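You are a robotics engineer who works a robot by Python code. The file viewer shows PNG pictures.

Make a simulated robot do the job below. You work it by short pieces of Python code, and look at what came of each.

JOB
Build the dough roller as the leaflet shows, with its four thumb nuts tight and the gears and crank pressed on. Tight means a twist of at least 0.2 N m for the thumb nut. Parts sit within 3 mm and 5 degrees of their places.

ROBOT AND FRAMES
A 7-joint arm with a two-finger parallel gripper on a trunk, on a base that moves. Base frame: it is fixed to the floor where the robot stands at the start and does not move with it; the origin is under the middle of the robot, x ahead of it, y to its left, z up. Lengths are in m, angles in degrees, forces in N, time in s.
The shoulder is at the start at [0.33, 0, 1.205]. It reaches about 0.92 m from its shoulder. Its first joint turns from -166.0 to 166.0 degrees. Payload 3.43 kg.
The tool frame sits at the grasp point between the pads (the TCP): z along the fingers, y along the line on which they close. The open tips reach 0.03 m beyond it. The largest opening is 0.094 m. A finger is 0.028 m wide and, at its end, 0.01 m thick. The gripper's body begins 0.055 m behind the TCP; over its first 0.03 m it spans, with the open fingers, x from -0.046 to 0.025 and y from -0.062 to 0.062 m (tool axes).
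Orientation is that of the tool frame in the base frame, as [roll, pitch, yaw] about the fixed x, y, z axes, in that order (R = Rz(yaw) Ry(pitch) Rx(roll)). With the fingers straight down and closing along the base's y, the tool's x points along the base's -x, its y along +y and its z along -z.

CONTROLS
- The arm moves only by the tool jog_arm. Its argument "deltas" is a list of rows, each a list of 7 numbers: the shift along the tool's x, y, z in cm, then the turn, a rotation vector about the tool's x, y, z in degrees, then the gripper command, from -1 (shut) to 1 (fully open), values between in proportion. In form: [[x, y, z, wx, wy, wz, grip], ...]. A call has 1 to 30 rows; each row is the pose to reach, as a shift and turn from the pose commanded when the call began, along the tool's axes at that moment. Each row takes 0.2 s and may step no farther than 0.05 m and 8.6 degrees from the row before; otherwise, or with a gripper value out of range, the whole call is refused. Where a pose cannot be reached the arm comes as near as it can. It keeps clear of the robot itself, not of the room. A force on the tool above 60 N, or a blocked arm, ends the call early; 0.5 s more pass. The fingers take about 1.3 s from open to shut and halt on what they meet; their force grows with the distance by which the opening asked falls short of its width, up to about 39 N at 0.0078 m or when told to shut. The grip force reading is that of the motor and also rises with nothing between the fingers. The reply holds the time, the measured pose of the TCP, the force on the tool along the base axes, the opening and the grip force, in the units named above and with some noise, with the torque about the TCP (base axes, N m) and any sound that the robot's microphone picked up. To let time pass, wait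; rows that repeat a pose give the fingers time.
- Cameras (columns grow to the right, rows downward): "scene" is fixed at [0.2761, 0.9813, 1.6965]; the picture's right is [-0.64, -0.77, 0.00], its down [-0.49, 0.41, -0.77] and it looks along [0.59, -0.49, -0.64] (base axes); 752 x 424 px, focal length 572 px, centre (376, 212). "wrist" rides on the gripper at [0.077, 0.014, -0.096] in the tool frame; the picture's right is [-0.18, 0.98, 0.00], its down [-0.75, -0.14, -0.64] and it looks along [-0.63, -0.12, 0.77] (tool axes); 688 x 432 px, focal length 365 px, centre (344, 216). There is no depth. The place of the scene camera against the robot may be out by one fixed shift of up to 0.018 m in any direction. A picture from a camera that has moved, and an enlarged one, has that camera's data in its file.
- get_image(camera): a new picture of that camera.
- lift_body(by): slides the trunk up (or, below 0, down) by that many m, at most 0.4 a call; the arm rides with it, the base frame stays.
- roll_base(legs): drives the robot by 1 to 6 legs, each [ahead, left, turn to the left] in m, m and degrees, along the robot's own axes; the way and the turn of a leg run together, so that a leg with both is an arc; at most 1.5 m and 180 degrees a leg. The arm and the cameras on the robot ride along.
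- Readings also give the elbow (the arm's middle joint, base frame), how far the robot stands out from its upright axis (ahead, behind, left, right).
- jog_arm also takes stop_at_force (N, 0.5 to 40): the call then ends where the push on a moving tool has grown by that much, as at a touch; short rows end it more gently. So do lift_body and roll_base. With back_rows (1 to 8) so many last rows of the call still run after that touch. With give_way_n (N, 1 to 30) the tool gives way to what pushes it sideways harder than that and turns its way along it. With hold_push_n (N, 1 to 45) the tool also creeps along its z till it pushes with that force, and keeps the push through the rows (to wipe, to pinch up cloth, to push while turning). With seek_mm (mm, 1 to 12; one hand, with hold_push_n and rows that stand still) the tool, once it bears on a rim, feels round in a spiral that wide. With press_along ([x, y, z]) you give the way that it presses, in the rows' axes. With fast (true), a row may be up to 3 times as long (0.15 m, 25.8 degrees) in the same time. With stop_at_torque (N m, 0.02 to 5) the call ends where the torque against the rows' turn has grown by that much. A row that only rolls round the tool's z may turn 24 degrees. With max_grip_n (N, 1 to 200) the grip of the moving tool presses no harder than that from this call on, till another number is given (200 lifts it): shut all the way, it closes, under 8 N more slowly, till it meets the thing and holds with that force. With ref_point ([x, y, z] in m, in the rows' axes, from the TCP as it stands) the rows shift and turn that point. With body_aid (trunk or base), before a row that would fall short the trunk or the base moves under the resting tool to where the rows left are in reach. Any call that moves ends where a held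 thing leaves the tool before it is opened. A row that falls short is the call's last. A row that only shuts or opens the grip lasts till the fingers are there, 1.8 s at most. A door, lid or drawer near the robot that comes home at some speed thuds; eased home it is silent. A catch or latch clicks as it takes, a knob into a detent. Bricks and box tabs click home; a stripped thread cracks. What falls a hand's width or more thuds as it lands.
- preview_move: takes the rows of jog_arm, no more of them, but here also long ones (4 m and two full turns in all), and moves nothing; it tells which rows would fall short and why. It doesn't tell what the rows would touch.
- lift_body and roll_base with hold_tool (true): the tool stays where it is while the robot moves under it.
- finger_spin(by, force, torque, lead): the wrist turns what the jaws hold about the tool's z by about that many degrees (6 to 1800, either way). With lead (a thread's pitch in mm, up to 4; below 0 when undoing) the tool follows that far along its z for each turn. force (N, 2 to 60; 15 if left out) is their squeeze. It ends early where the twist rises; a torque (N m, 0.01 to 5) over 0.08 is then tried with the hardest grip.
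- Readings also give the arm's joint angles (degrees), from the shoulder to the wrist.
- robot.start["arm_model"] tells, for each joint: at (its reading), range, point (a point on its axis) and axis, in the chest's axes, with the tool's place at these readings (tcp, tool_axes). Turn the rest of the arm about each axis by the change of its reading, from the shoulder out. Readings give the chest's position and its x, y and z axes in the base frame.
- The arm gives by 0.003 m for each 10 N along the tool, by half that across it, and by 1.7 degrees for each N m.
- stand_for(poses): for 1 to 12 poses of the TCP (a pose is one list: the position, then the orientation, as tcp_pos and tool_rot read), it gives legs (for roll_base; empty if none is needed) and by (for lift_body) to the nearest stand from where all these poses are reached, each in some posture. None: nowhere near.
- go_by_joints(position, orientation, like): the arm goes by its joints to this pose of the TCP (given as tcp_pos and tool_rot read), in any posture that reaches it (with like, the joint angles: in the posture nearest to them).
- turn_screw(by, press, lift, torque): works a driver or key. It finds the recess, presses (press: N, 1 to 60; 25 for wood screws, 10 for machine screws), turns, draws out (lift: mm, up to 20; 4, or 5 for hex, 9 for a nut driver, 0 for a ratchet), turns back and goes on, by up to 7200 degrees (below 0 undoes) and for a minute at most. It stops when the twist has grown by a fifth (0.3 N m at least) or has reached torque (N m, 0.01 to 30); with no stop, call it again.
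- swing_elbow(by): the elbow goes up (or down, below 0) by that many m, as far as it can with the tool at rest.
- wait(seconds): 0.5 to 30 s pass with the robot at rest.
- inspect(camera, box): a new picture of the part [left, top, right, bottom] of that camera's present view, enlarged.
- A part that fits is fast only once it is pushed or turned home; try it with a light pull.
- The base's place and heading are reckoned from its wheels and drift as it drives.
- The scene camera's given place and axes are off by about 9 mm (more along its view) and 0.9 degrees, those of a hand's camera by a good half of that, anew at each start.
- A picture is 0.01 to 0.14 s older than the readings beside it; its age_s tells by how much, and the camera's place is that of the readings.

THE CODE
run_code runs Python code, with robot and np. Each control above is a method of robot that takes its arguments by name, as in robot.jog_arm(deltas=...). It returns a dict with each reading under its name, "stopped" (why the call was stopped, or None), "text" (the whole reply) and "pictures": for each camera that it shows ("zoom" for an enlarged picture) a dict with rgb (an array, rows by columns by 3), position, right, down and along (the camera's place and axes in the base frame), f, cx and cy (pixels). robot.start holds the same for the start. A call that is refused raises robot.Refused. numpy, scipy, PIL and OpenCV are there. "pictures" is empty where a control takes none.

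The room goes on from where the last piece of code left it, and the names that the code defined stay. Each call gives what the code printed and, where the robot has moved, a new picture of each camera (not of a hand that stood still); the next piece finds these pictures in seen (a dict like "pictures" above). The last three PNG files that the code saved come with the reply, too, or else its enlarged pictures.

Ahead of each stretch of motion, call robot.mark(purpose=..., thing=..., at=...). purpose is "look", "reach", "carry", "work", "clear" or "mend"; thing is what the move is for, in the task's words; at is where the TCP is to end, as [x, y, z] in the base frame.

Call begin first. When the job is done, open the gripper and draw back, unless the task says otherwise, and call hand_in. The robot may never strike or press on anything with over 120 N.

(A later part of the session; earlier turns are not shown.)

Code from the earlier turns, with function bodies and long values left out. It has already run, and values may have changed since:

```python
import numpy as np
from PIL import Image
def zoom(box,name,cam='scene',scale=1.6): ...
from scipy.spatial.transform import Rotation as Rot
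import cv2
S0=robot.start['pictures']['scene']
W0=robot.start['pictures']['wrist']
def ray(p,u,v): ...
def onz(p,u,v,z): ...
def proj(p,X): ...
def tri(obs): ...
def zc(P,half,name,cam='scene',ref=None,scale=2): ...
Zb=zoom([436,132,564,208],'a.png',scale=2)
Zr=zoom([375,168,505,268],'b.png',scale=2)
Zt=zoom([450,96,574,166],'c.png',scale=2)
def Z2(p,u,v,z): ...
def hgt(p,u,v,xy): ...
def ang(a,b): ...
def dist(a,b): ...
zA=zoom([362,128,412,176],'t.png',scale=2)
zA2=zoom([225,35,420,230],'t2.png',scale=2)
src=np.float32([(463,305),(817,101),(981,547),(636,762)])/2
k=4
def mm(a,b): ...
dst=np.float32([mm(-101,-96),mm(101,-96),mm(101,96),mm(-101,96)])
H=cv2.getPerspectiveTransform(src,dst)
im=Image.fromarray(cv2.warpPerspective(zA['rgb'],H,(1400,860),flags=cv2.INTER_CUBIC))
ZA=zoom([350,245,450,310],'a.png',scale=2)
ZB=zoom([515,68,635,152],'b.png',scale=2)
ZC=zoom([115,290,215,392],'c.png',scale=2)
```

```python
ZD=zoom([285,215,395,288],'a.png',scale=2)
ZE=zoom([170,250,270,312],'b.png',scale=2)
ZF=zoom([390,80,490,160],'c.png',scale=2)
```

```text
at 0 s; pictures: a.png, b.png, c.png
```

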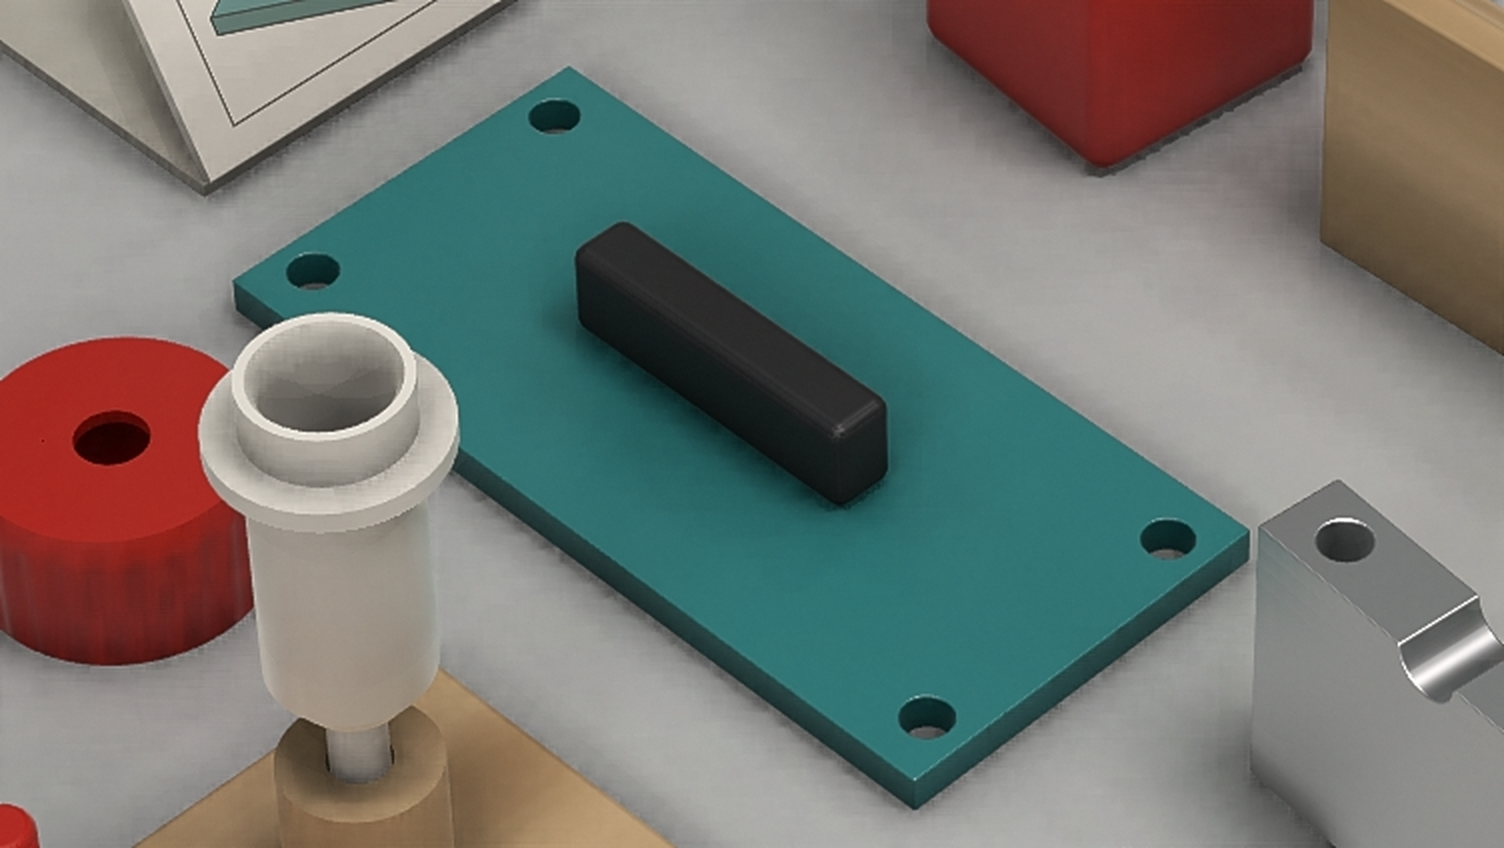

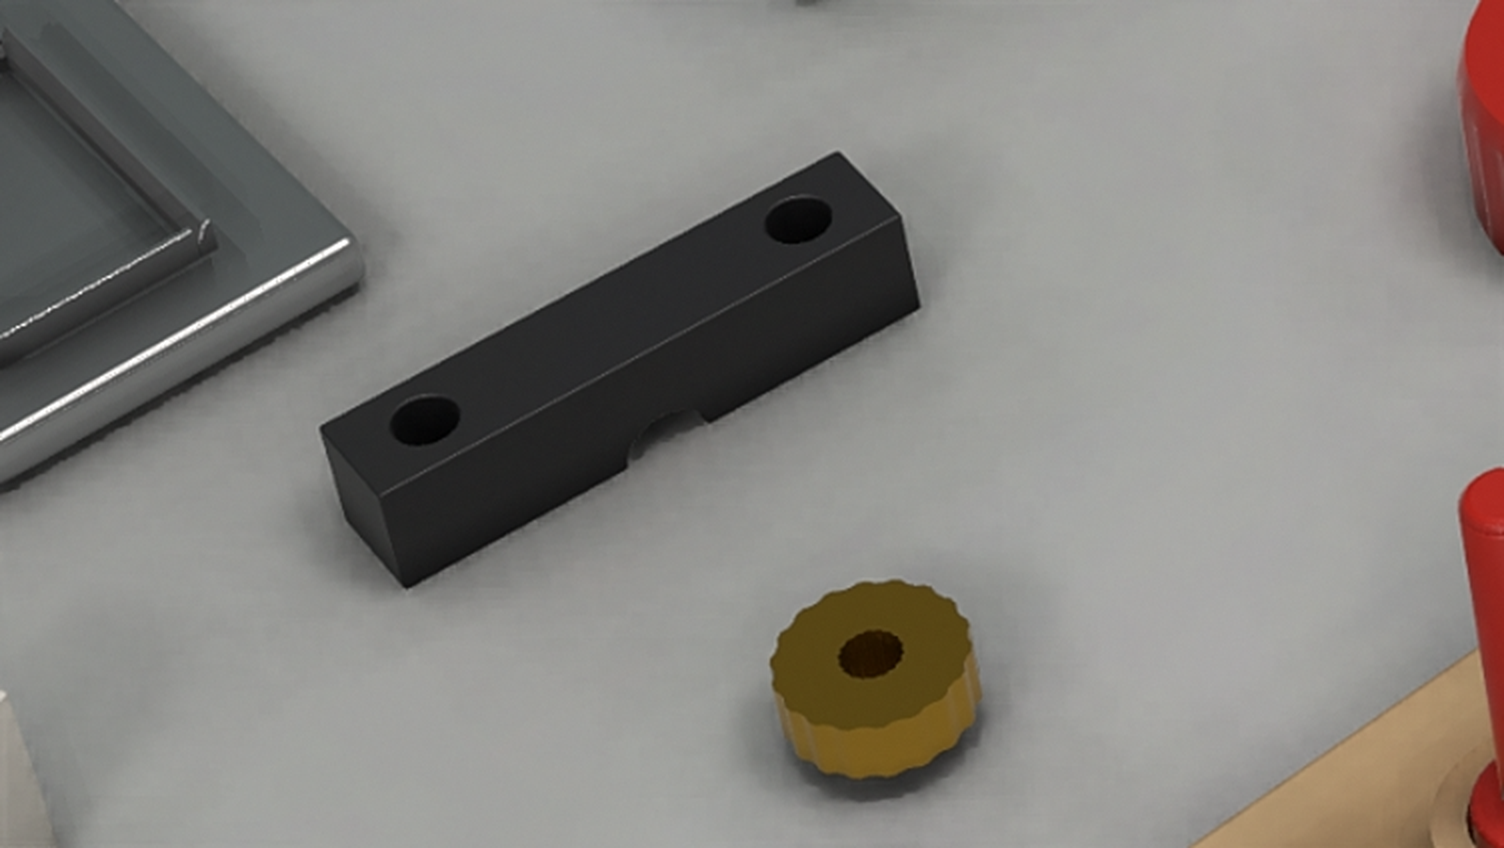

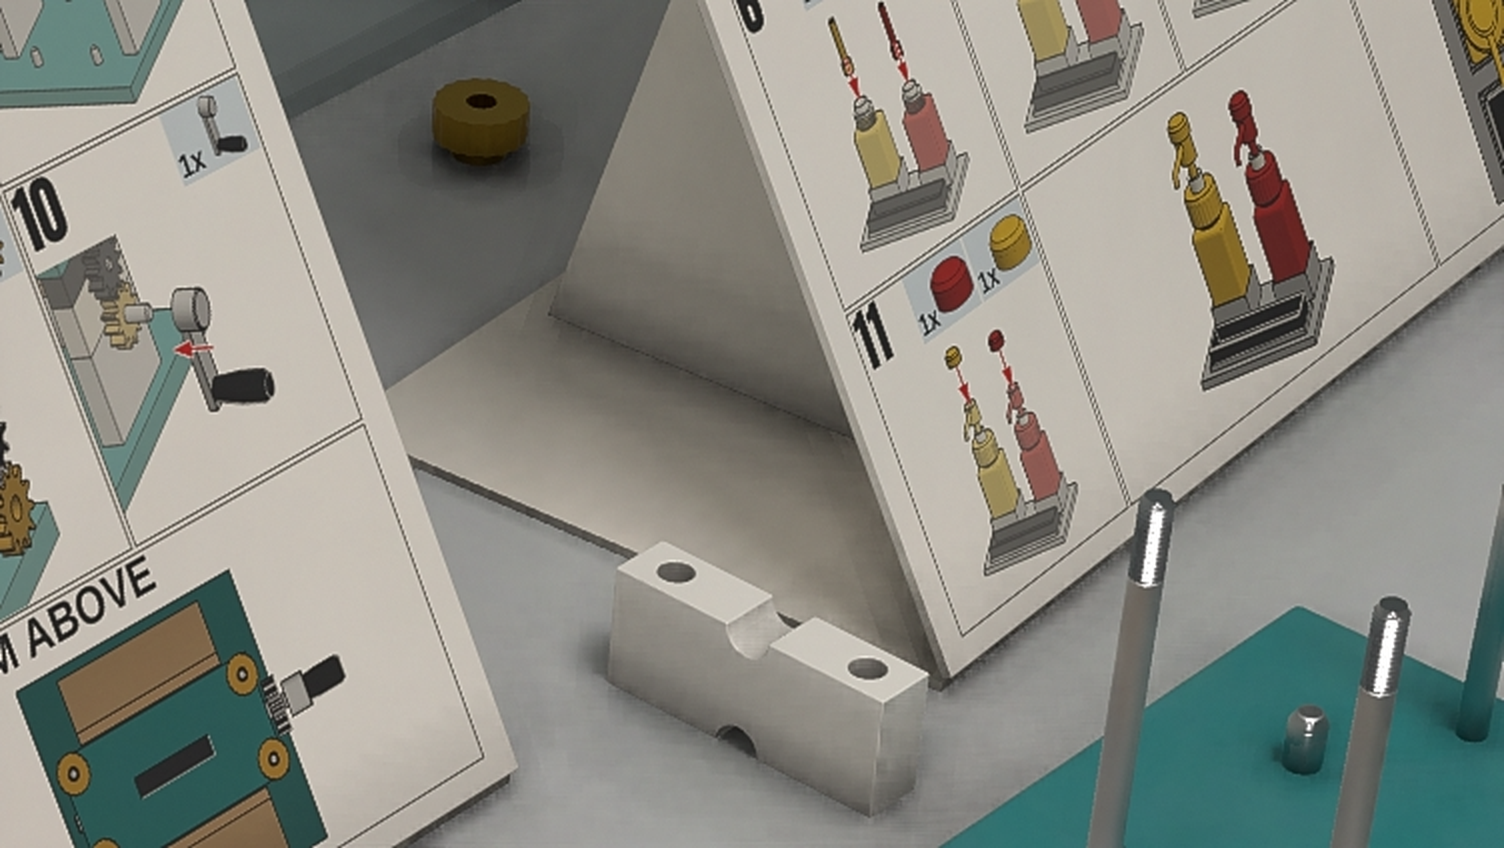

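```python
from scipy.optimize import least_squares
# --- bundle adjustment ---
PAR={}; PRI={}
def par(n,v,s): PAR[n]=float(v); PRI[n]=(float(v),float(s))
for n in 'xyz': par('s_r'+n,0,np.radians(0.9)); par('s_t'+n,0,0.014); par('w_r'+n,0,np.radians(0.5)); par('w_t'+n,0,0.004)
par('ZT',0.85,0.02)
for n,v in dict(zb=.017,rx=.031,ry=.081,hr=.138,px=.053,py=.04,hp=.014,bx=.096,by=.101,L=.085,T=.018,Hb=.062,Hs=.034,Hc=.02,Lt=.18,Tt=.006,RL=.134,RW=.044,RH=.066,Rh=.032,Rf=.007,Hn=.017,Hg=.012).items(): par(n,v,0.01)
def obj(n,x,y,a): par(n+'_x',x,.1);par(n+'_y',y,.1);par(n+'_a',np.radians(a),.5)
obj('base',.98,-.015,6);obj('A',.84,.45,0);obj('B',1.1,-.44,-70);obj('sp1',1.16,.01,8);obj('sp2',1.07,.87,-60);obj('cap1',1.11,-.33,50);obj('cap2',1.11,.72,-80);obj('top',1.0,.47,-83);obj('ramp1',1.0,.22,90);obj('ramp2',.92,.32,96)
OBS=[]
def ob(pic,o,expr,u,v,sc=2,sig=1.0): OBS.append(dict(pic=pic,o=o,e=compile('('+expr+')','e','eval'),ex=expr,uv=np.array([u/sc,v/sc]),sig=sig))
def Rz(a): c,s=np.cos(a),np.sin(a); return np.array([[c,-s,0],[s,c,0],[0,0,1]])
def wpt(P,o,loc): return np.array([P[o+'_x'],P[o+'_y'],P['ZT']])+Rz(P[o+'_a'])@np.array(loc,float)
def stand_T(P,k):
    # world = R (odo - c) + c + t
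    if k is None or k=='w': return np.eye(3),np.zeros(3)
    R=Rz(P['st%s_a'%k]); c=np.array([1.0,0,0]); return R,c-R@c+np.array([P['st%s_x'%k],P['st%s_y'%k],P.get('st%s_z'%k,0)])
def cam(pic,P=None):
    P=P or PAR
    M=np.array([pic['right'],pic['down'],pic['along']],float).T
    U,_,Vt=np.linalg.svd(M); M=U@Vt; o=np.array(pic['position'],float)
    c='w' if pic.get('cam')=='wrist' else 's'
    o=o+M@np.array([P[c+'_tx'],P[c+'_ty'],P[c+'_tz']]); M=M@Rot.from_rotvec([P[c+'_rx'],P[c+'_ry'],P[c+'_rz']]).as_matrix()
    if c=='w':
        R,t=stand_T(P,pic.get('stand')); o=R@o+t; M=R@M
    return dict(position=o,right=M[:,0],down=M[:,1],along=M[:,2],f=pic['f'],cx=pic['cx'],cy=pic['cy'])
def resid(P,obs):
    cs={};out=[]
    for b in obs:
        k=id(b['pic'])
        if k not in cs: cs[k]=cam(b['pic'],P)
        out.append((proj(cs[k],wpt(P,b['o'],eval(b['e'],{},P)))-b['uv'])/b['sig'])
    return np.array(out)
def solve(free=None,obs=None,show=2.0):
    obs=obs or OBS; names=free or list(PAR)
    def f(x):
        P=dict(PAR);P.update(zip(names,x))
        return np.concatenate([resid(P,obs).ravel(),[(P[n]-PRI[n][0])/PRI[n][1] for n in names]])
    s=least_squares(f,[PAR[n] for n in names],x_scale=[min(PRI[n][1],.01) for n in names])
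    PAR.update(zip(names,map(float,s.x))); r=resid(PAR,obs)
    print('rms',np.sqrt((r**2).mean()).round(2),[(b['o'],b['ex'],e.round(1)) for b,e in zip(obs,r) if np.abs(e).max()>show])
    C=np.linalg.inv(s.jac.T@s.jac); return dict(zip(names,np.sqrt(np.diag(C))))
for e,q in zip(['-rx,ry,zb','-rx,-ry,zb','rx,-ry,zb','rx,ry,zb'],[(657,605),(1065,295),(841,189),(429,485)]): ob(Zb,'base',e,*q)
for e,q in zip(['-rx,ry,zb+hr','-rx,-ry,zb+hr','rx,-ry,zb+hr','rx,ry,zb+hr'],[(612,497),(1076,179),(815,70),(343,373)]): ob(Zt,'base',e,*q)
for e,q in zip(['-px,py,zb','-px,-py,zb','px,-py,zb'],[(850,566),(1053,409),(661,221)]): ob(Zb,'base',e,*q,sig=1.5)
for e,q in zip(['-px,py,zb+hp','-px,-py,zb+hp','px,-py,zb+hp'],[(860,512),(1065,356),(671,169)]): ob(Zb,'base',e,*q)
for e,q in zip(['-bx,by,zb','-bx,-by,zb','bx,-by,zb','bx,by,zb'],[(859,785),(1360,382),(657,55),(136,406)]): ob(Zb,'base',e,*q,sig=2)
for e,q in [('rx,0,Hb',(635,215)),('-rx,0,Hb',(912,447)),('L/2,T/2,Hb',(538,201)),('L/2,-T/2,Hb',(627,147)),('-L/2,-T/2,Hb',(1013,466)),('-L/2,T/2,Hb',(923,524)),('-L/2,T/2,0',(901,800)),('-L/2,-T/2,0',(988,741)),('L/2,T/2,0',(529,476))]: ob(ZA,'A',e,*q)
for e,q in [('rx,0,Hb',(705,106)),('-rx,0,Hb',(636,188)),('-L/2,T/2,Hb',(593,198)),('-L/2,-T/2,Hb',(653,211)),('-L/2,-T/2,0',(606,395)),('-L/2,T/2,0',(548,380))]: ob(ZB,'B',e,*q)
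for e,q in [('rx,0,Hc',(279,404)),('-rx,0,Hc',(487,401)),('L/2,T/2,0',(235,481)),('-L/2,T/2,0',(524,475)),('-L/2,T/2,Hc',(537,416)),('-L/2,-T/2,Hc',(520,386)),('L/2,-T/2,Hc',(231,390))]: ob(ZB,'cap1',e,*q)
for e,q in [('rx,0,Hs',(688,113)),('-rx,0,Hs',(499,312)),('L/2,T/2,Hs',(693,64)),('L/2,-T/2,Hs',(756,90)),('-L/2,-T/2,Hs',(495,367)),('-L/2,T/2,Hs',(429,340)),('-L/2,-T/2,0',(534,464)),('L/2,-T/2,0',(790,186))]: ob(ZC,'sp2',e,*q)
for e,q in [('rx,0,Hc',(798,219)),('-rx,0,Hc',(425,420)),('L/2,T/2,Hc',(838,151)),('L/2,-T/2,Hc',(901,214)),('-L/2,-T/2,Hc',(383,495)),('-L/2,T/2,Hc',(320,429)),('-L/2,-T/2,0',(406,588)),('L/2,-T/2,0',(920,307))]: ob(ZE,'cap2',e,*q)
for e,q in [('rx,0,Hs',(676,572)),('-rx,0,Hs',(867,668)),('L/2,T/2,Hs',(616,569)),('L/2,-T/2,Hs',(664,541)),('-L/2,-T/2,Hs',(928,673)),('-L/2,T/2,Hs',(882,702)),('-L/2,T/2,0',(871,816)),('L/2,T/2,0',(608,681))]: ob(ZF,'sp1',e,*q)
for e,q in [('rx,ry,Tt',(554,116)),('-rx,ry,Tt',(313,270)),('rx,-ry,Tt',(1168,538)),('-rx,-ry,Tt',(927,717)),('L/2,Lt/2,Tt',(569,66)),('-L/2,Lt/2,Tt',(234,281)),('L/2,-Lt/2,Tt',(1250,529)),('-L/2,-Lt/2,Tt',(916,778)),('-L/2,-Lt/2,0',(916,810))]: ob(ZD,'top',e,*q)
RE=['0,-RL/2,0','0,RL/2,0','-RW,RL/2,0','0,-RL/2,RH','0,RL/2,RH','-RW,RL/2,Rh','-Rf,RL/2,RH']
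for e,q in zip(RE,[(319,572),(724,825),(832,733),(328,373),(748,625),(844,637),(767,610)]): ob(Zr,'ramp2',e,*q)
for e,q in zip(RE,[(402,244),(747,484),(858,413),(413,51),(770,287),(870,319),(788,275)]): ob(Zr,'ramp1',e,*q)
sd=solve()
def rep(sd=None,keys=None):
    print({n:(round(np.degrees(v),2) if (n.endswith('_a') or n[:3] in('s_r','w_r')) else round(v*1000,1)) for n,v in PAR.items() if keys is None or any(n.startswith(k) for k in keys)})
rep()
```

```text
rms 0.4 []
{'s_rx': np.float64(-0.73), 's_tx': -0.9, 'w_rx': np.float64(-0.0), 'w_tx': -0.0, 's_ry': np.float64(0.43), 's_ty': -4.0, 'w_ry': np.float64(0.0), 'w_ty': -0.0, 's_rz': np.float64(-0.66), 's_tz': 0.3, 'w_rz': np.float64(-0.0), 'w_tz': 0.0, 'ZT': 844.1, 'zb': 18.2, 'rx': 30.4, 'ry': 81.3, 'hr': 139.4, 'px': 52.7, 'py': 40.7, 'hp': 14.9, 'bx': 95.7, 'by': 101.3, 'L': 84.6, 'T': 17.8, 'Hb': 60.3, 'Hs': 33.6, 'Hc': 19.5, 'Lt': 180.1, 'Tt': 7.9, 'RL': 133.6, 'RW': 43.7, 'RH': 67.6, 'Rh': 33.3, 'Rf': 7.2, 'Hn': 17.0, 'Hg': 12.0, 'base_x': 969.6, 'base_y': -14.7, 'base_a': np.float64(6.69), 'A_x': 828.6, 'A_y': 444.8, 'A_a': np.float64(0.48), 'B_x': 1093.4, 'B_y': -448.0, 'B_a': np.float64(-72.7), 'sp1_x': 1137.5, 'sp1_y': 26.1, 'sp1_a': np.float64(6.16), 'sp2_x': 1055.1, 'sp2_y': 863.2, 'sp2_a': np.float64(-63.25), 'cap1_x': 1092.1, 'cap1_y': -325.0, 'cap1_a': np.float64(53.45), 'cap2_x': 1091.5, 'cap2_y': 720.1, 'cap2_a': np.float64(-87.74), 'top_x': 994.9, 'top_y': 473.4, 'top_a': np.float64(-83.28), 'ramp1_x': 988.8, 'ramp1_y': 245.5, 'ramp1_a': np.float64(91.79), 'ramp2_x': 901.1, 'ramp2_y': 345.8, 'ramp2_a': np.float64(97.58)}
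at 0 s; pictures: none, as the robot has not moved
```

```python
AM=robot.start['arm_model']
Q0=np.array(AM['at']); JP=np.array(AM['point']); JA=np.array(AM['axis']); JA/=np.linalg.norm(JA,axis=1)[:,None]; RNG=np.array(AM['range'])
TCP0=np.array(AM['tcp']); TR0=np.array(AM['tool_axes']).T
def fk(q,full=False):
    R=np.eye(3);t=np.zeros(3);pts=[];axs=[]
    for i in range(7):
        p=R@JP[i]+t;a=R@JA[i];pts.append(p);axs.append(a)
        Ri=Rot.from_rotvec(a*np.radians(q[i]-Q0[i])).as_matrix()
        R=Ri@R;t=Ri@(t-p)+p
    if full: return R@TCP0+t,R@TR0,np.array(pts),np.array(axs)
    return R@TCP0+t,R@TR0
def ik(p,R,q0,it=60,null=0.0):
    q=np.array(q0,float)
    for _ in range(it):
        P,Rm,pts,axs=fk(q,True)
        e=np.concatenate([p-P,0.3*Rot.from_matrix(R@Rm.T).as_rotvec()])
        J=np.vstack([np.cross(axs,P-pts).T,0.3*axs.T])
        Ji=J.T@np.linalg.inv(J@J.T+1e-4*np.eye(6))
        dq=Ji@e
        if null:
            m=(q-RNG.mean(1))/(np.ptp(RNG,axis=1)/2); dq+=(np.eye(7)-Ji@J)@(-null*m**3)
        dq*=min(1,0.25/max(np.abs(dq).max(),1e-9))
        q=np.clip(q+np.degrees(dq),RNG[:,0],RNG[:,1])
        if np.linalg.norm(e)<1e-4 and not null: break
    return q,np.linalg.norm(e)
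def RPY(r): return Rot.from_euler('xyz',r,degrees=True).as_matrix()
def toRPY(R): return Rot.from_matrix(R).as_euler('xyz',degrees=True)
def down(yaw):  # tool z down, tool x along heading yaw (deg)
    a=np.radians(yaw); x=np.array([np.cos(a),np.sin(a),0]); z=np.array([0,0,-1.]); return np.array([x,np.cross(z,x),z]).T
q=np.array([0,0,0,0,0,0,0.]); print(fk(q,True))
for pos,yaw in (([.83,.445,.92],180),([.96,.066,1.08],187),([.98,-.095,.93],187),([1.093,-.448,.92],107)):
    print(robot.stand_for(poses=[list(pos)+list(toRPY(down(yaw)))])['text'])
for p,n in (((zA2,371,284),'dr top l'),((zA2,992,18),'dr top r')):pass
cs=cam(S0)
print('leaflet feet',[onz(cs,*q,PAR['ZT']).round(3) for q in [(292,229),(417,154),(241,193),(459,143),(533,88),(408,119)]])
print(onz(cs,647,117,PAR['ZT']),onz(cs,305,423,PAR['ZT']),onz(cs,0,292,PAR['ZT']),onz(cs,403,90,PAR['ZT']),onz(cs,535,72,PAR['ZT']))
```

```text
(array([-0.0002, -0.0646, -0.9048]), array([[-1.    ,  0.    , -0.0001],
       [ 0.    ,  1.    ,  0.0001],
       [ 0.0001,  0.0001, -1.    ]]), array([[-0.0001, -0.0002,  0.1002],
       [-0.0001, -0.0002,  0.0002],
       [-0.0001, -0.0001, -0.111 ],
       [ 0.0374, -0.0002, -0.3708],
       [-0.0001, -0.    , -0.4761],
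       [-0.0002, -0.0647, -0.6998],
       [-0.0001, -0.0646, -0.7698]]), array([[ 0.    ,  0.0002, -1.    ],
       [ 0.0001, -1.    , -0.0002],
       [-0.    ,  0.0002, -1.    ],
       [ 0.0001, -1.    , -0.0002],
       [-0.0002,  0.0002, -1.    ],
       [-0.    , -1.    , -0.0002],
       [-0.0001,  0.0001, -1.    ]]))
legs: [[0.075, 0.075, 0.0]]
by: 0.0
legs: [[0.075, 0.0, 0.0]]
by: 0.0
legs: [[0.15, 0.0, 0.0]]
by: 0.0
legs: [[0.3, -0.15, 0.0]]
by: 0.0
leaflet feet [array([1.119, 0.509, 0.844]), array([1.16 , 0.091, 0.844]), array([1.304, 0.533, 0.844]), array([ 1.128, -0.034,  0.844]), array([ 1.2  , -0.441,  0.844]), array([ 1.306, -0.009,  0.844])]
[ 0.8802 -0.5628  0.8441] [0.7149 0.7507 0.8441] [1.323  1.056  0.8441] [ 1.443  -0.1127  0.8441] [ 1.2651 -0.5344  0.8441]
at 0 s; pictures: scene, wrist
```

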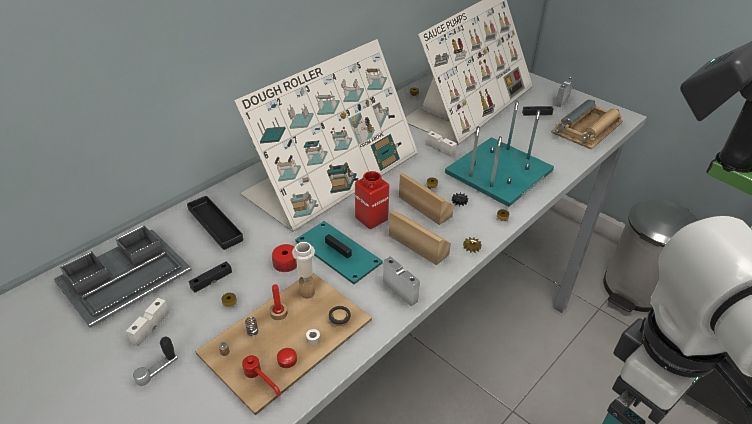

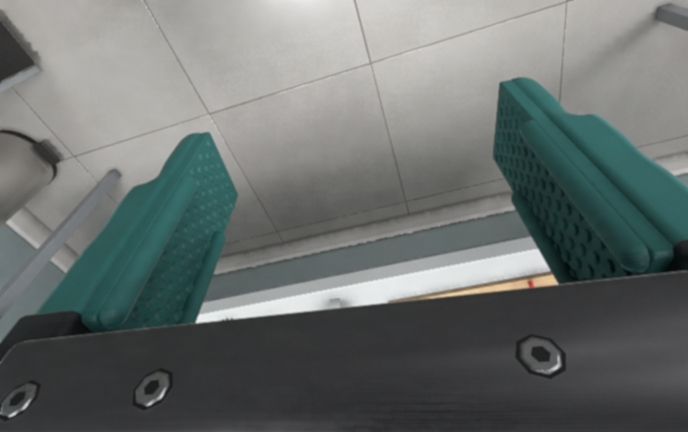

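```python
print('bin',[onz(cs,*q,0).round(3) for q in [(610,297),(632,309),(606,275),(563,311)]])
ST=dict(robot.start); LOG=[]; STAND=[None]; GRIP=[1.0]
def upd(r,show=True):
    ST.update({k:v for k,v in r.items() if k!='pictures'}); LOG.append({k:v for k,v in r.items() if k!='pictures'})
    if show:
        if r.get('stopped'): print('STOPPED:',r['stopped'])
        known=('time','tcp_pos','tool_rot','contact_force','torque','gripper_width','grasp_force','joint angles','elbow','trunk travel','robot x','stands out','chest ')
        print('t',r.get('time'),'p',r.get('tcp_pos'),'rot',r.get('tool_rot'),'F',r.get('contact_force'),'T',r.get('torque'),'w',r.get('gripper_width'),'gf',r.get('grasp_force'),'q',r.get('joint angles'),'elb',r.get('elbow'))
        ex=[l for l in r['text'].split('\n') if not l.startswith(known)]
        if ex: print(ex)
    return r
def pose(): return np.array(ST['tcp_pos'],float),RPY(ST['tool_rot'])
robot.mark(purpose='reach',thing='first bearing block',at=[0.83,0.445,0.91])
r=upd(robot.lift_body(by=0.12))
r=upd(robot.roll_base(legs=[[0.27,-0.08,0]]))
print(r['text'])
```

```text
bin [array([ 0.828, -0.707,  0.   ]), array([ 0.739, -0.719,  0.   ]), array([ 0.906, -0.799, -0.   ]), array([ 0.902, -0.503,  0.   ])]
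t 2.0 p [0.3289, 0.5661, 1.2825] rot [-179.8, 0.1, -179.9] F [0.1, 0.1, 0.2] T [0.01, -0.01, -0.02] w 0.094 gf 0.1 q [-124.5, 92.0, 63.7, 67.6, -81.3, -115.1, 58.3] elb [0.1444, 0.323, 1.3536]
t 4.7 p [0.6032, 0.4864, 1.2837] rot [-179.9, 0.1, 179.9] F [-0.4, -0.7, -1.2] T [0.02, 0.01, -0.01] w 0.094 gf 0.0 q [-124.3, 92.0, 63.7, 67.5, -81.3, -115.1, 58.2] elb [0.4227, 0.2462, 1.3566]
time: 4.7
tcp_pos: [0.6032, 0.4864, 1.2837]
tool_rot: [-179.9, 0.1, 179.9]
contact_force: [-0.4, -0.7, -1.2]
torque: [0.02, 0.01, -0.01]
gripper_width: 0.094
grasp_force: 0.0
joint angles: [-124.3, 92.0, 63.7, 67.5, -81.3, -115.1, 58.2]
elbow: [0.4227, 0.2462, 1.3566]
trunk travel left (down, up): [-0.52, 0.09]
robot x, y, heading: [0.2674, -0.0786, -0.1]
stands out: [0.55, 0.45, 0.654, 0.321]
chest position: [0.6, -0.0796, 1.3248]
chest axes: [[1.0, -0.0037, -0.0001], [0.0037, 1.0, -0.0002], [0.0001, 0.0002, 1.0]]
at 5 s; pictures: scene, wrist
```

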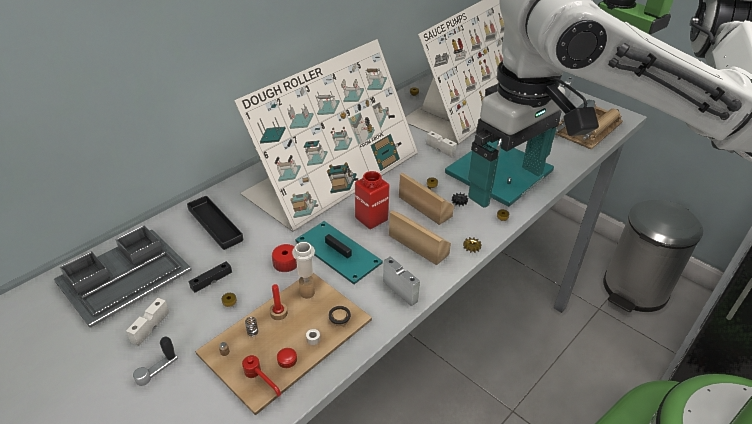

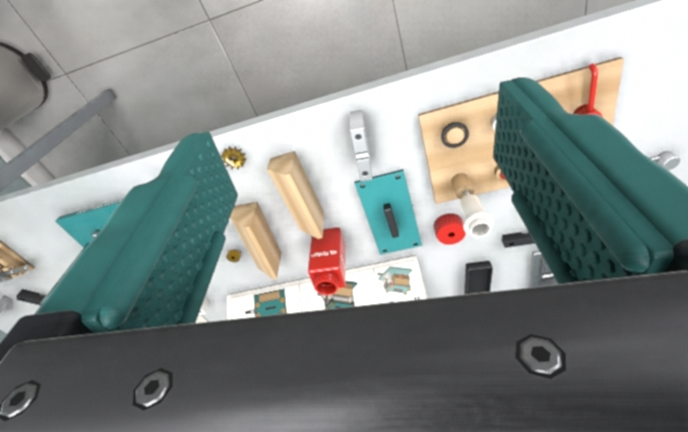

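```python
def newstand(k,sx=0.01,sa=0.7):
    par('st%s_x'%k,0,sx);par('st%s_y'%k,0,sx);par('st%s_a'%k,0,np.radians(sa));STAND[0]=k
STAND[0]='w'   # stand 1 defines the world frame
def wz(box,name,scale=2):
    z=zoom(box,name,'wrist',scale); z['cam']='wrist'; z['stand']=STAND[0]; z['st']=dict(ST); return z
zh=zoom([450,10,640,215],'a.png',scale=2)
W1a=wz([300,100,470,262],'b.png'); W1b=wz([200,135,345,290],'c.png')
print(W1a['position'],W1a['f'])
```

```text
[0.5267 0.5015 1.3792] 974.1
at 5 s; pictures: a.png, b.png, c.png
```

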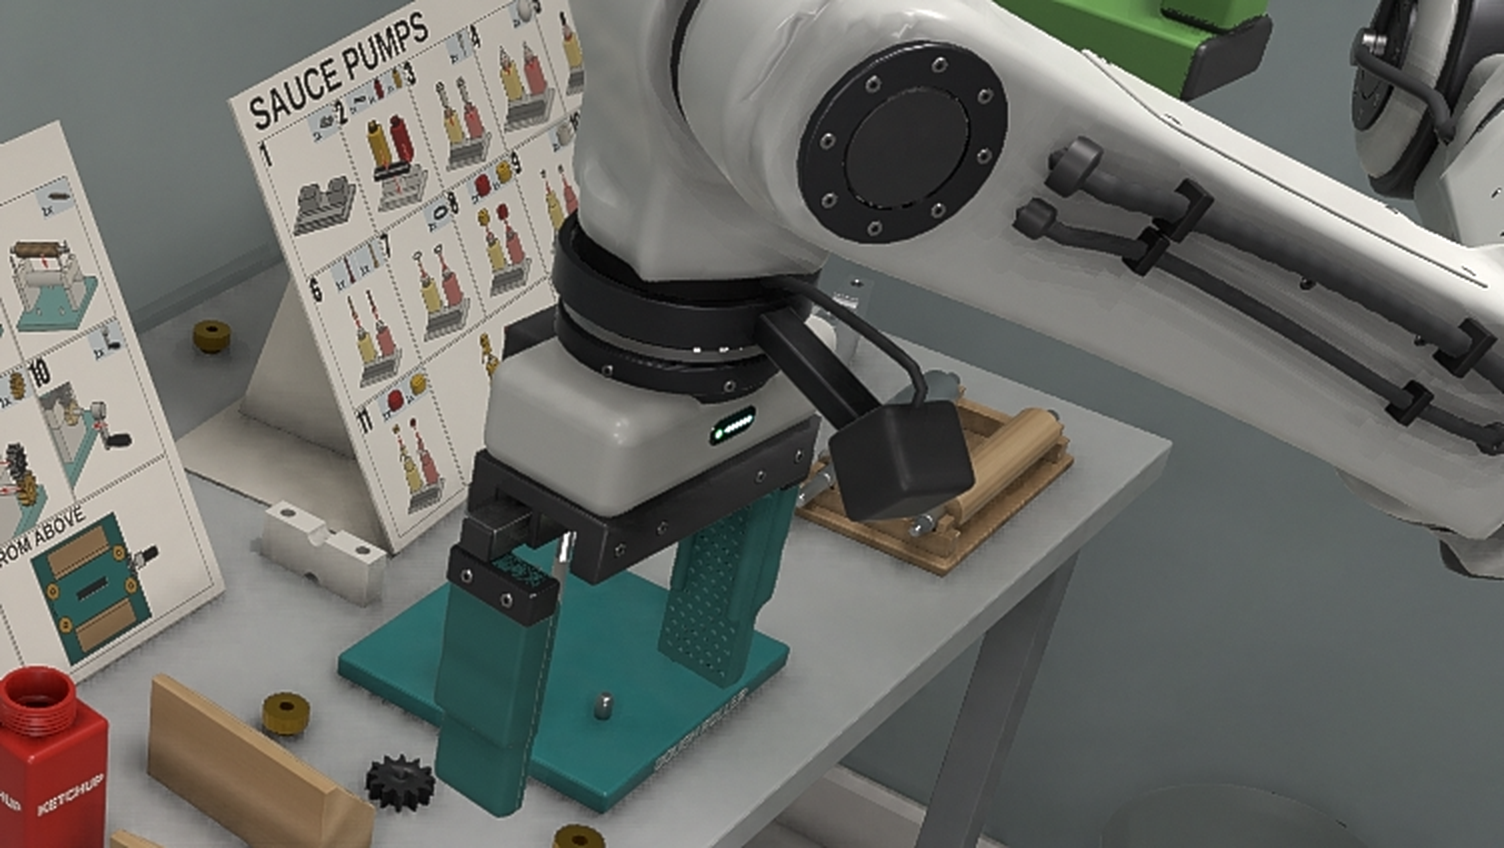

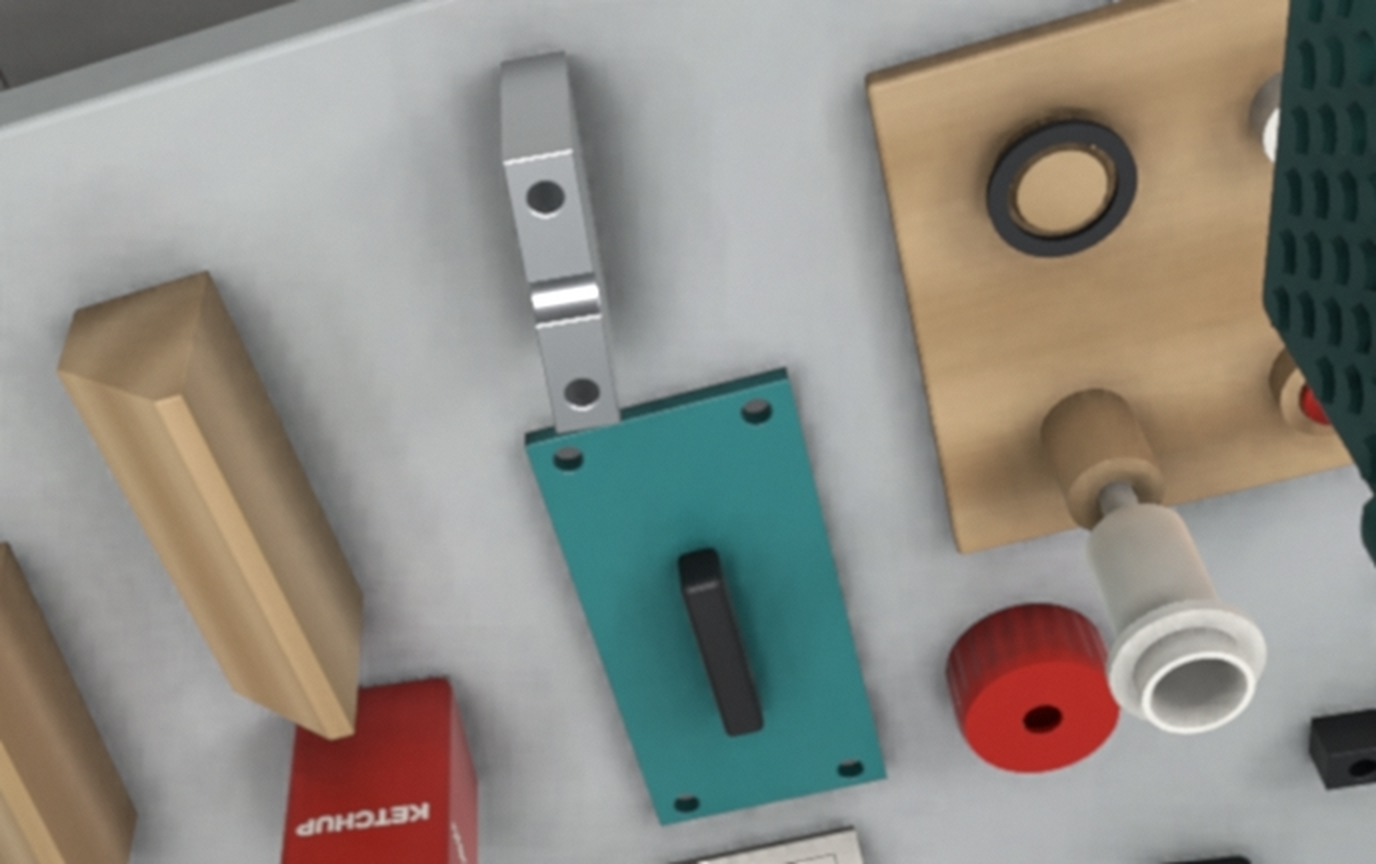

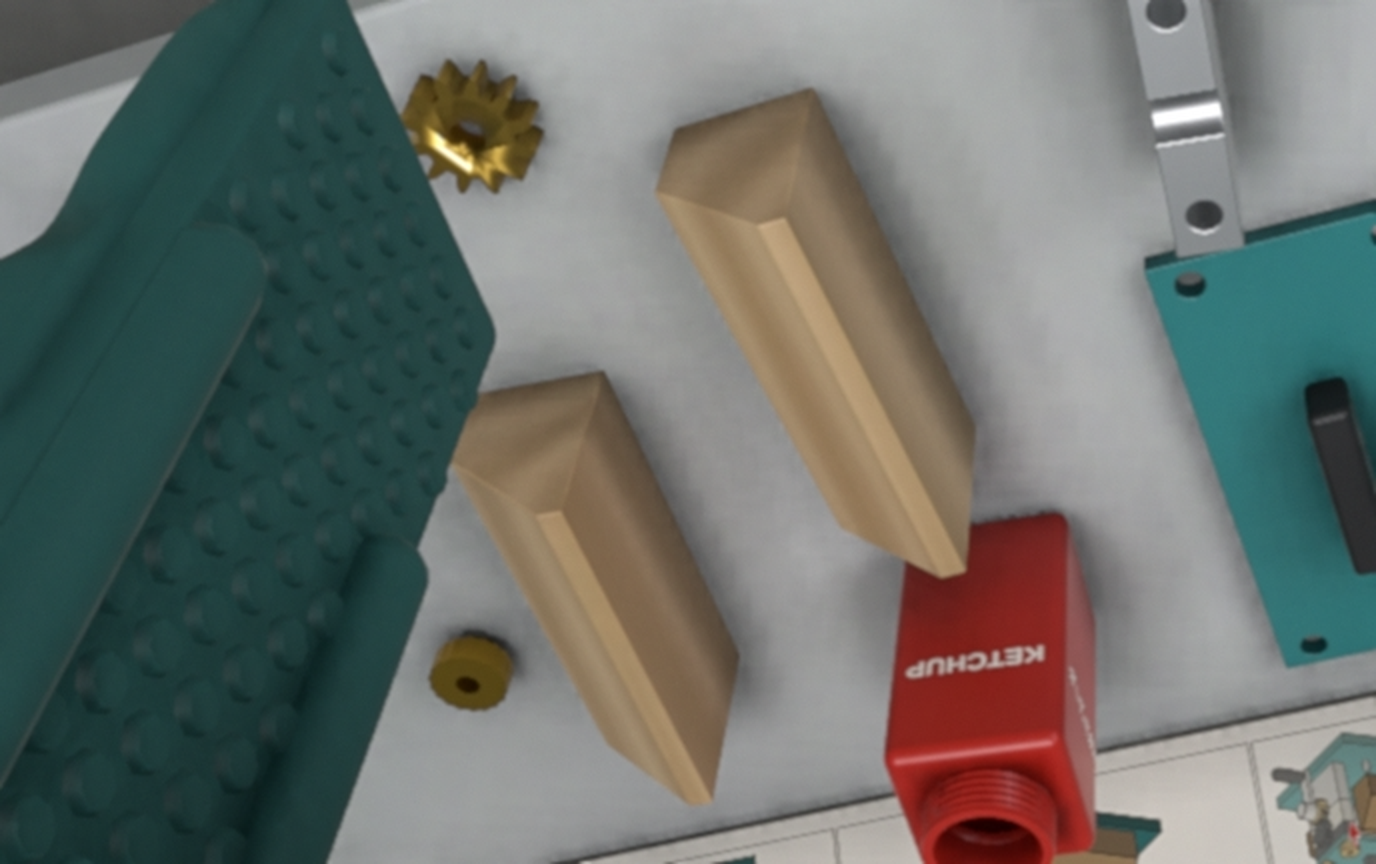

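```python
def Mof(p): 
    M=np.array([p['right'],p['down'],p['along']],float).T; U,_,Vt=np.linalg.svd(M); return U@Vt
for p,s in ((W0,robot.start),(W1a,ST)):
    Rt=RPY(s['tool_rot']); print(Rt.T@(p['position']-np.array(s['tcp_pos'])), (Rt.T@Mof(p)).T)
    f=fk(s['joint angles']); print('fk',np.array(s['chest position'])+np.array(s['chest axes']).T@f[0],s['tcp_pos'])
F1=wz([150,120,270,210],'a.png'); F2=wz([450,65,570,175],'b.png')
```

```text
[ 0.0754  0.0132 -0.097 ] [[-0.1845  0.9828 -0.0003]
 [-0.755  -0.142  -0.6401]
 [-0.6292 -0.1179  0.7683]]
fk [0.3318 0.5658 1.1654] [0.3297, 0.5667, 1.1638]
[ 0.0764  0.0148 -0.0957] [[-0.1853  0.9827  0.0003]
 [-0.7554 -0.1422 -0.6396]
 [-0.6285 -0.1188  0.7687]]
fk [0.6024 0.4858 1.2834] [0.6032, 0.4864, 1.2837]
at 5 s; pictures: a.png, b.png
```

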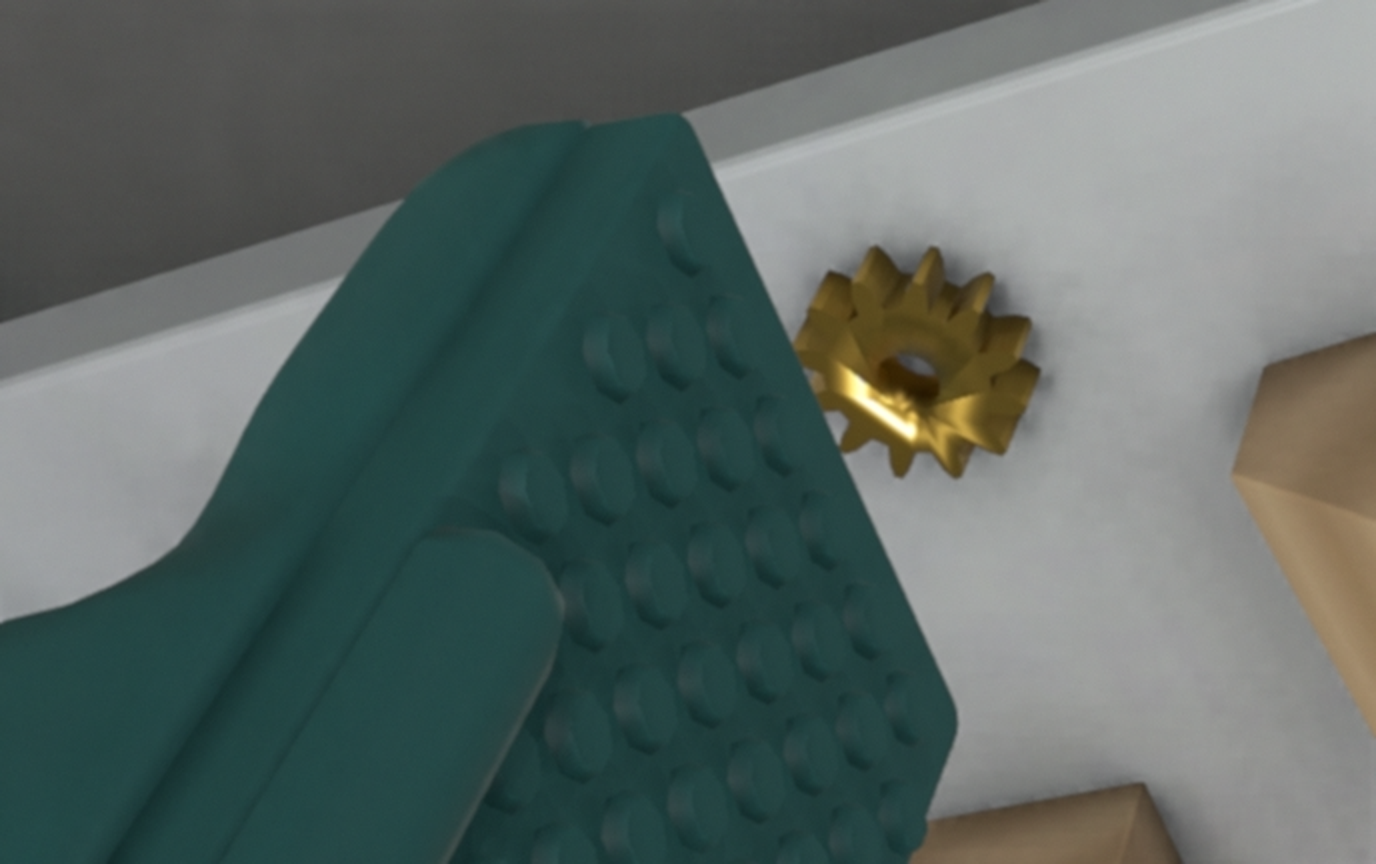

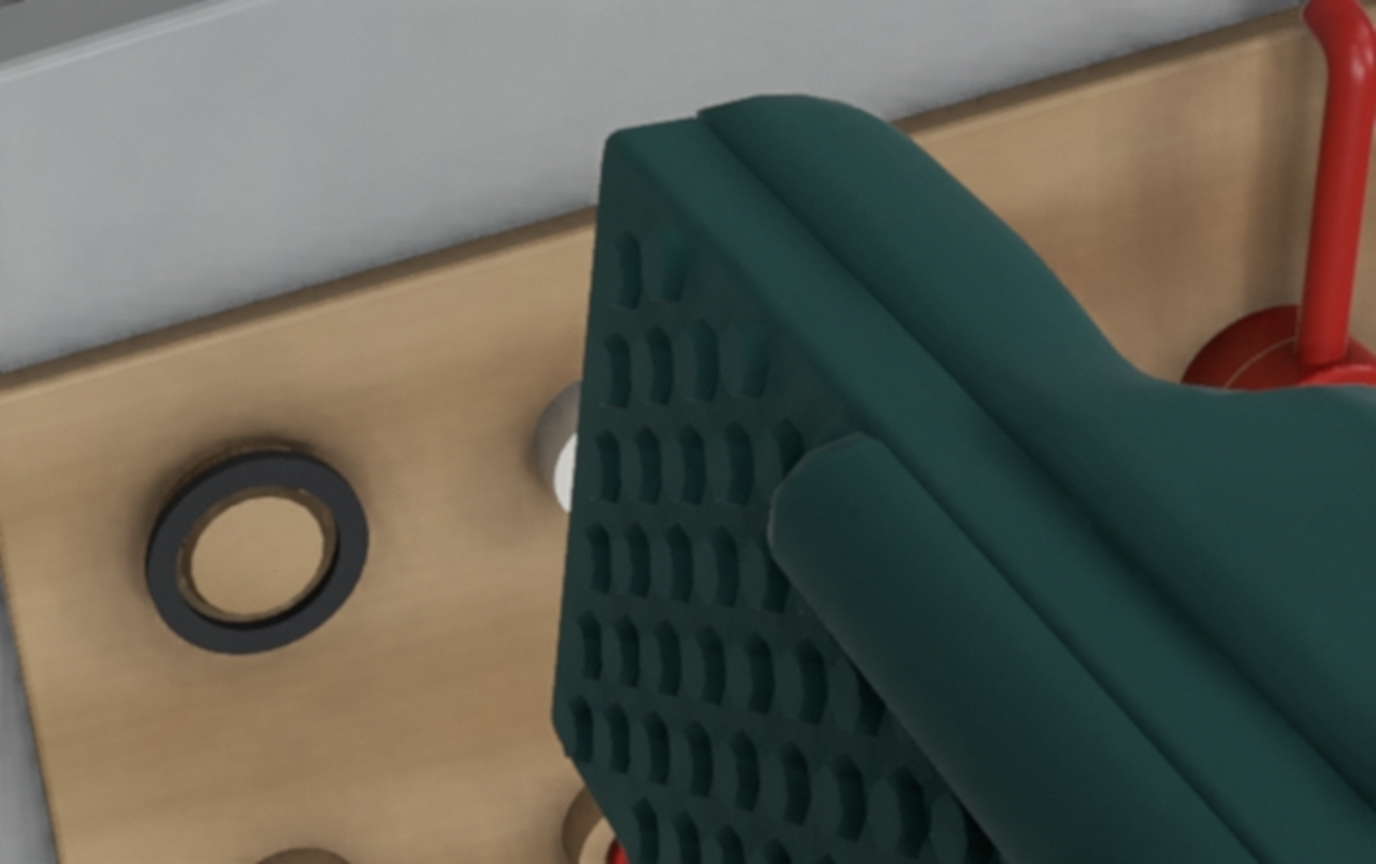

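```python
a_=np.radians(10.65); b_=np.radians(39.78)
al=np.array([-np.sin(b_)*np.cos(a_),-np.sin(b_)*np.sin(a_),np.cos(b_)]); ri=np.array([-np.sin(a_),np.cos(a_),0])
MN=np.array([ri,np.cross(al,ri),al]).T; PN=np.array([0.0768,0.0144,-0.096])
def tool_of(pic):
    R=Mof(pic)@MN.T; return np.array(pic['position'])-R@PN,R
def toolcam(pic,P=None):
    P=P or PAR
    o=PN+MN@np.array([P['w_tx'],P['w_ty'],P['w_tz']]); M=MN@Rot.from_rotvec([P['w_rx'],P['w_ry'],P['w_rz']]).as_matrix()
    return dict(position=o,right=M[:,0],down=M[:,1],along=M[:,2],f=pic['f'],cx=pic['cx'],cy=pic['cy'])
par('fx',.0135,.001);par('fy',.0475,.001);par('fz',.03,.0007)
def resid(P,obs):
    cs={};out=[]
    for b in obs:
        k=(id(b['pic']),b['o']=='tool')
        if k not in cs: cs[k]=toolcam(b['pic'],P) if k[1] else cam(b['pic'],P)
        X=np.array(eval(b['e'],{},P),float)
        out.append((proj(cs[k],X if k[1] else wpt(P,b['o'],X))-b['uv'])/b['sig'])
    return np.array(out)
ob(F1,'tool','fx,-fy,fz',688,112,sig=2);ob(F1,'tool','-fx,-fy,fz',960,720,sig=2);ob(F2,'tool','fx,fy,fz',607,132,sig=2);ob(F2,'tool','-fx,fy,fz',552,724,sig=2)
for e,q in [('-rx,0,Hb',(545,198)),('rx,0,Hb',(582,393)),('-L/2,-T/2,Hb',(504,163)),('-L/2,T/2,Hb',(573,151)),('-L/2,-T/2,0',(502,63)),('-L/2,T/2,0',(565,52)),('L/2,-T/2,Hb',(557,434)),('L/2,T/2,Hb',(620,423))]: ob(W1a,'A',e,*q)
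for e,q in [('rx,-ry,Tt',(568,460)),('-rx,-ry,Tt',(756,412)),('rx,ry,Tt',(686,804)),('-rx,ry,Tt',(850,769)),('L/2,Lt/2,Tt',(662,825)),('-L/2,Lt/2,Tt',(886,777)),('L/2,-Lt/2,Tt',(527,446)),('-L/2,-Lt/2,Tt',(787,378))]: ob(W1a,'top',e,*q)
for e,q in [('0,RL/2,0',(813,88)),('-RW,RL/2,0',(677,130)),('-RW,RL/2,Rh',(657,191)),('0,RL/2,RH',(785,219)),('-Rf,RL/2,RH',(759,226)),('0,-RL/2,RH',(966,572)),('0,-RL/2,0',(977,431))]: ob(W1b,'ramp2',e,*q)
for e,q in [('0,RL/2,0',(604,372)),('0,RL/2,RH',(561,511)),('-Rf,RL/2,RH',(538,515)),('0,-RL/2,RH',(712,802)),('0,-RL/2,0',(739,657))]: ob(W1b,'ramp1',e,*q)
sd=solve(); rep()
print({k:round(v*1000,2) for k,v in sd.items() if k in('ZT','A_x','A_y','w_tx','w_ty','w_tz')})
```

```text
rms 0.4 []
{'s_rx': np.float64(-0.7), 's_tx': 0.7, 'w_rx': np.float64(-0.1), 'w_tx': -3.9, 's_ry': np.float64(0.16), 's_ty': 6.5, 'w_ry': np.float64(0.11), 'w_ty': 5.1, 's_rz': np.float64(-0.9), 's_tz': -19.6, 'w_rz': np.float64(-0.4), 'w_tz': 15.0, 'ZT': 863.6, 'zb': 17.9, 'rx': 29.9, 'ry': 79.9, 'hr': 137.0, 'px': 51.9, 'py': 40.0, 'hp': 14.6, 'bx': 94.1, 'by': 99.7, 'L': 83.1, 'T': 17.5, 'Hb': 59.2, 'Hs': 33.1, 'Hc': 19.2, 'Lt': 177.1, 'Tt': 7.7, 'RL': 131.5, 'RW': 42.8, 'RH': 66.4, 'Rh': 32.7, 'Rf': 7.2, 'Hn': 17.0, 'Hg': 12.0, 'base_x': 946.3, 'base_y': 19.0, 'base_a': np.float64(7.06), 'A_x': 804.7, 'A_y': 469.9, 'A_a': np.float64(0.76), 'B_x': 1070.9, 'B_y': -406.5, 'B_a': np.float64(-72.34), 'sp1_x': 1111.1, 'sp1_y': 60.1, 'sp1_a': np.float64(6.53), 'sp2_x': 1024.7, 'sp2_y': 882.6, 'sp2_a': np.float64(-62.87), 'cap1_x': 1068.8, 'cap1_y': -285.6, 'cap1_a': np.float64(53.82), 'cap2_x': 1061.4, 'cap2_y': 742.2, 'cap2_a': np.float64(-87.36), 'top_x': 968.0, 'top_y': 499.0, 'top_a': np.float64(-82.93), 'ramp1_x': 963.5, 'ramp1_y': 274.8, 'ramp1_a': np.float64(92.13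), 'ramp2_x': 876.7, 'ramp2_y': 373.2, 'ramp2_a': np.float64(98.04), 'fx': 14.1, 'fy': 49.3, 'fz': 29.8}
{'w_tx': np.float64(0.44), 'w_ty': np.float64(0.67), 'w_tz': np.float64(2.15), 'ZT': np.float64(8.01), 'A_x': np.float64(4.21), 'A_y': np.float64(1.21)}
at 5 s; pictures: none, as the robot has not moved
```

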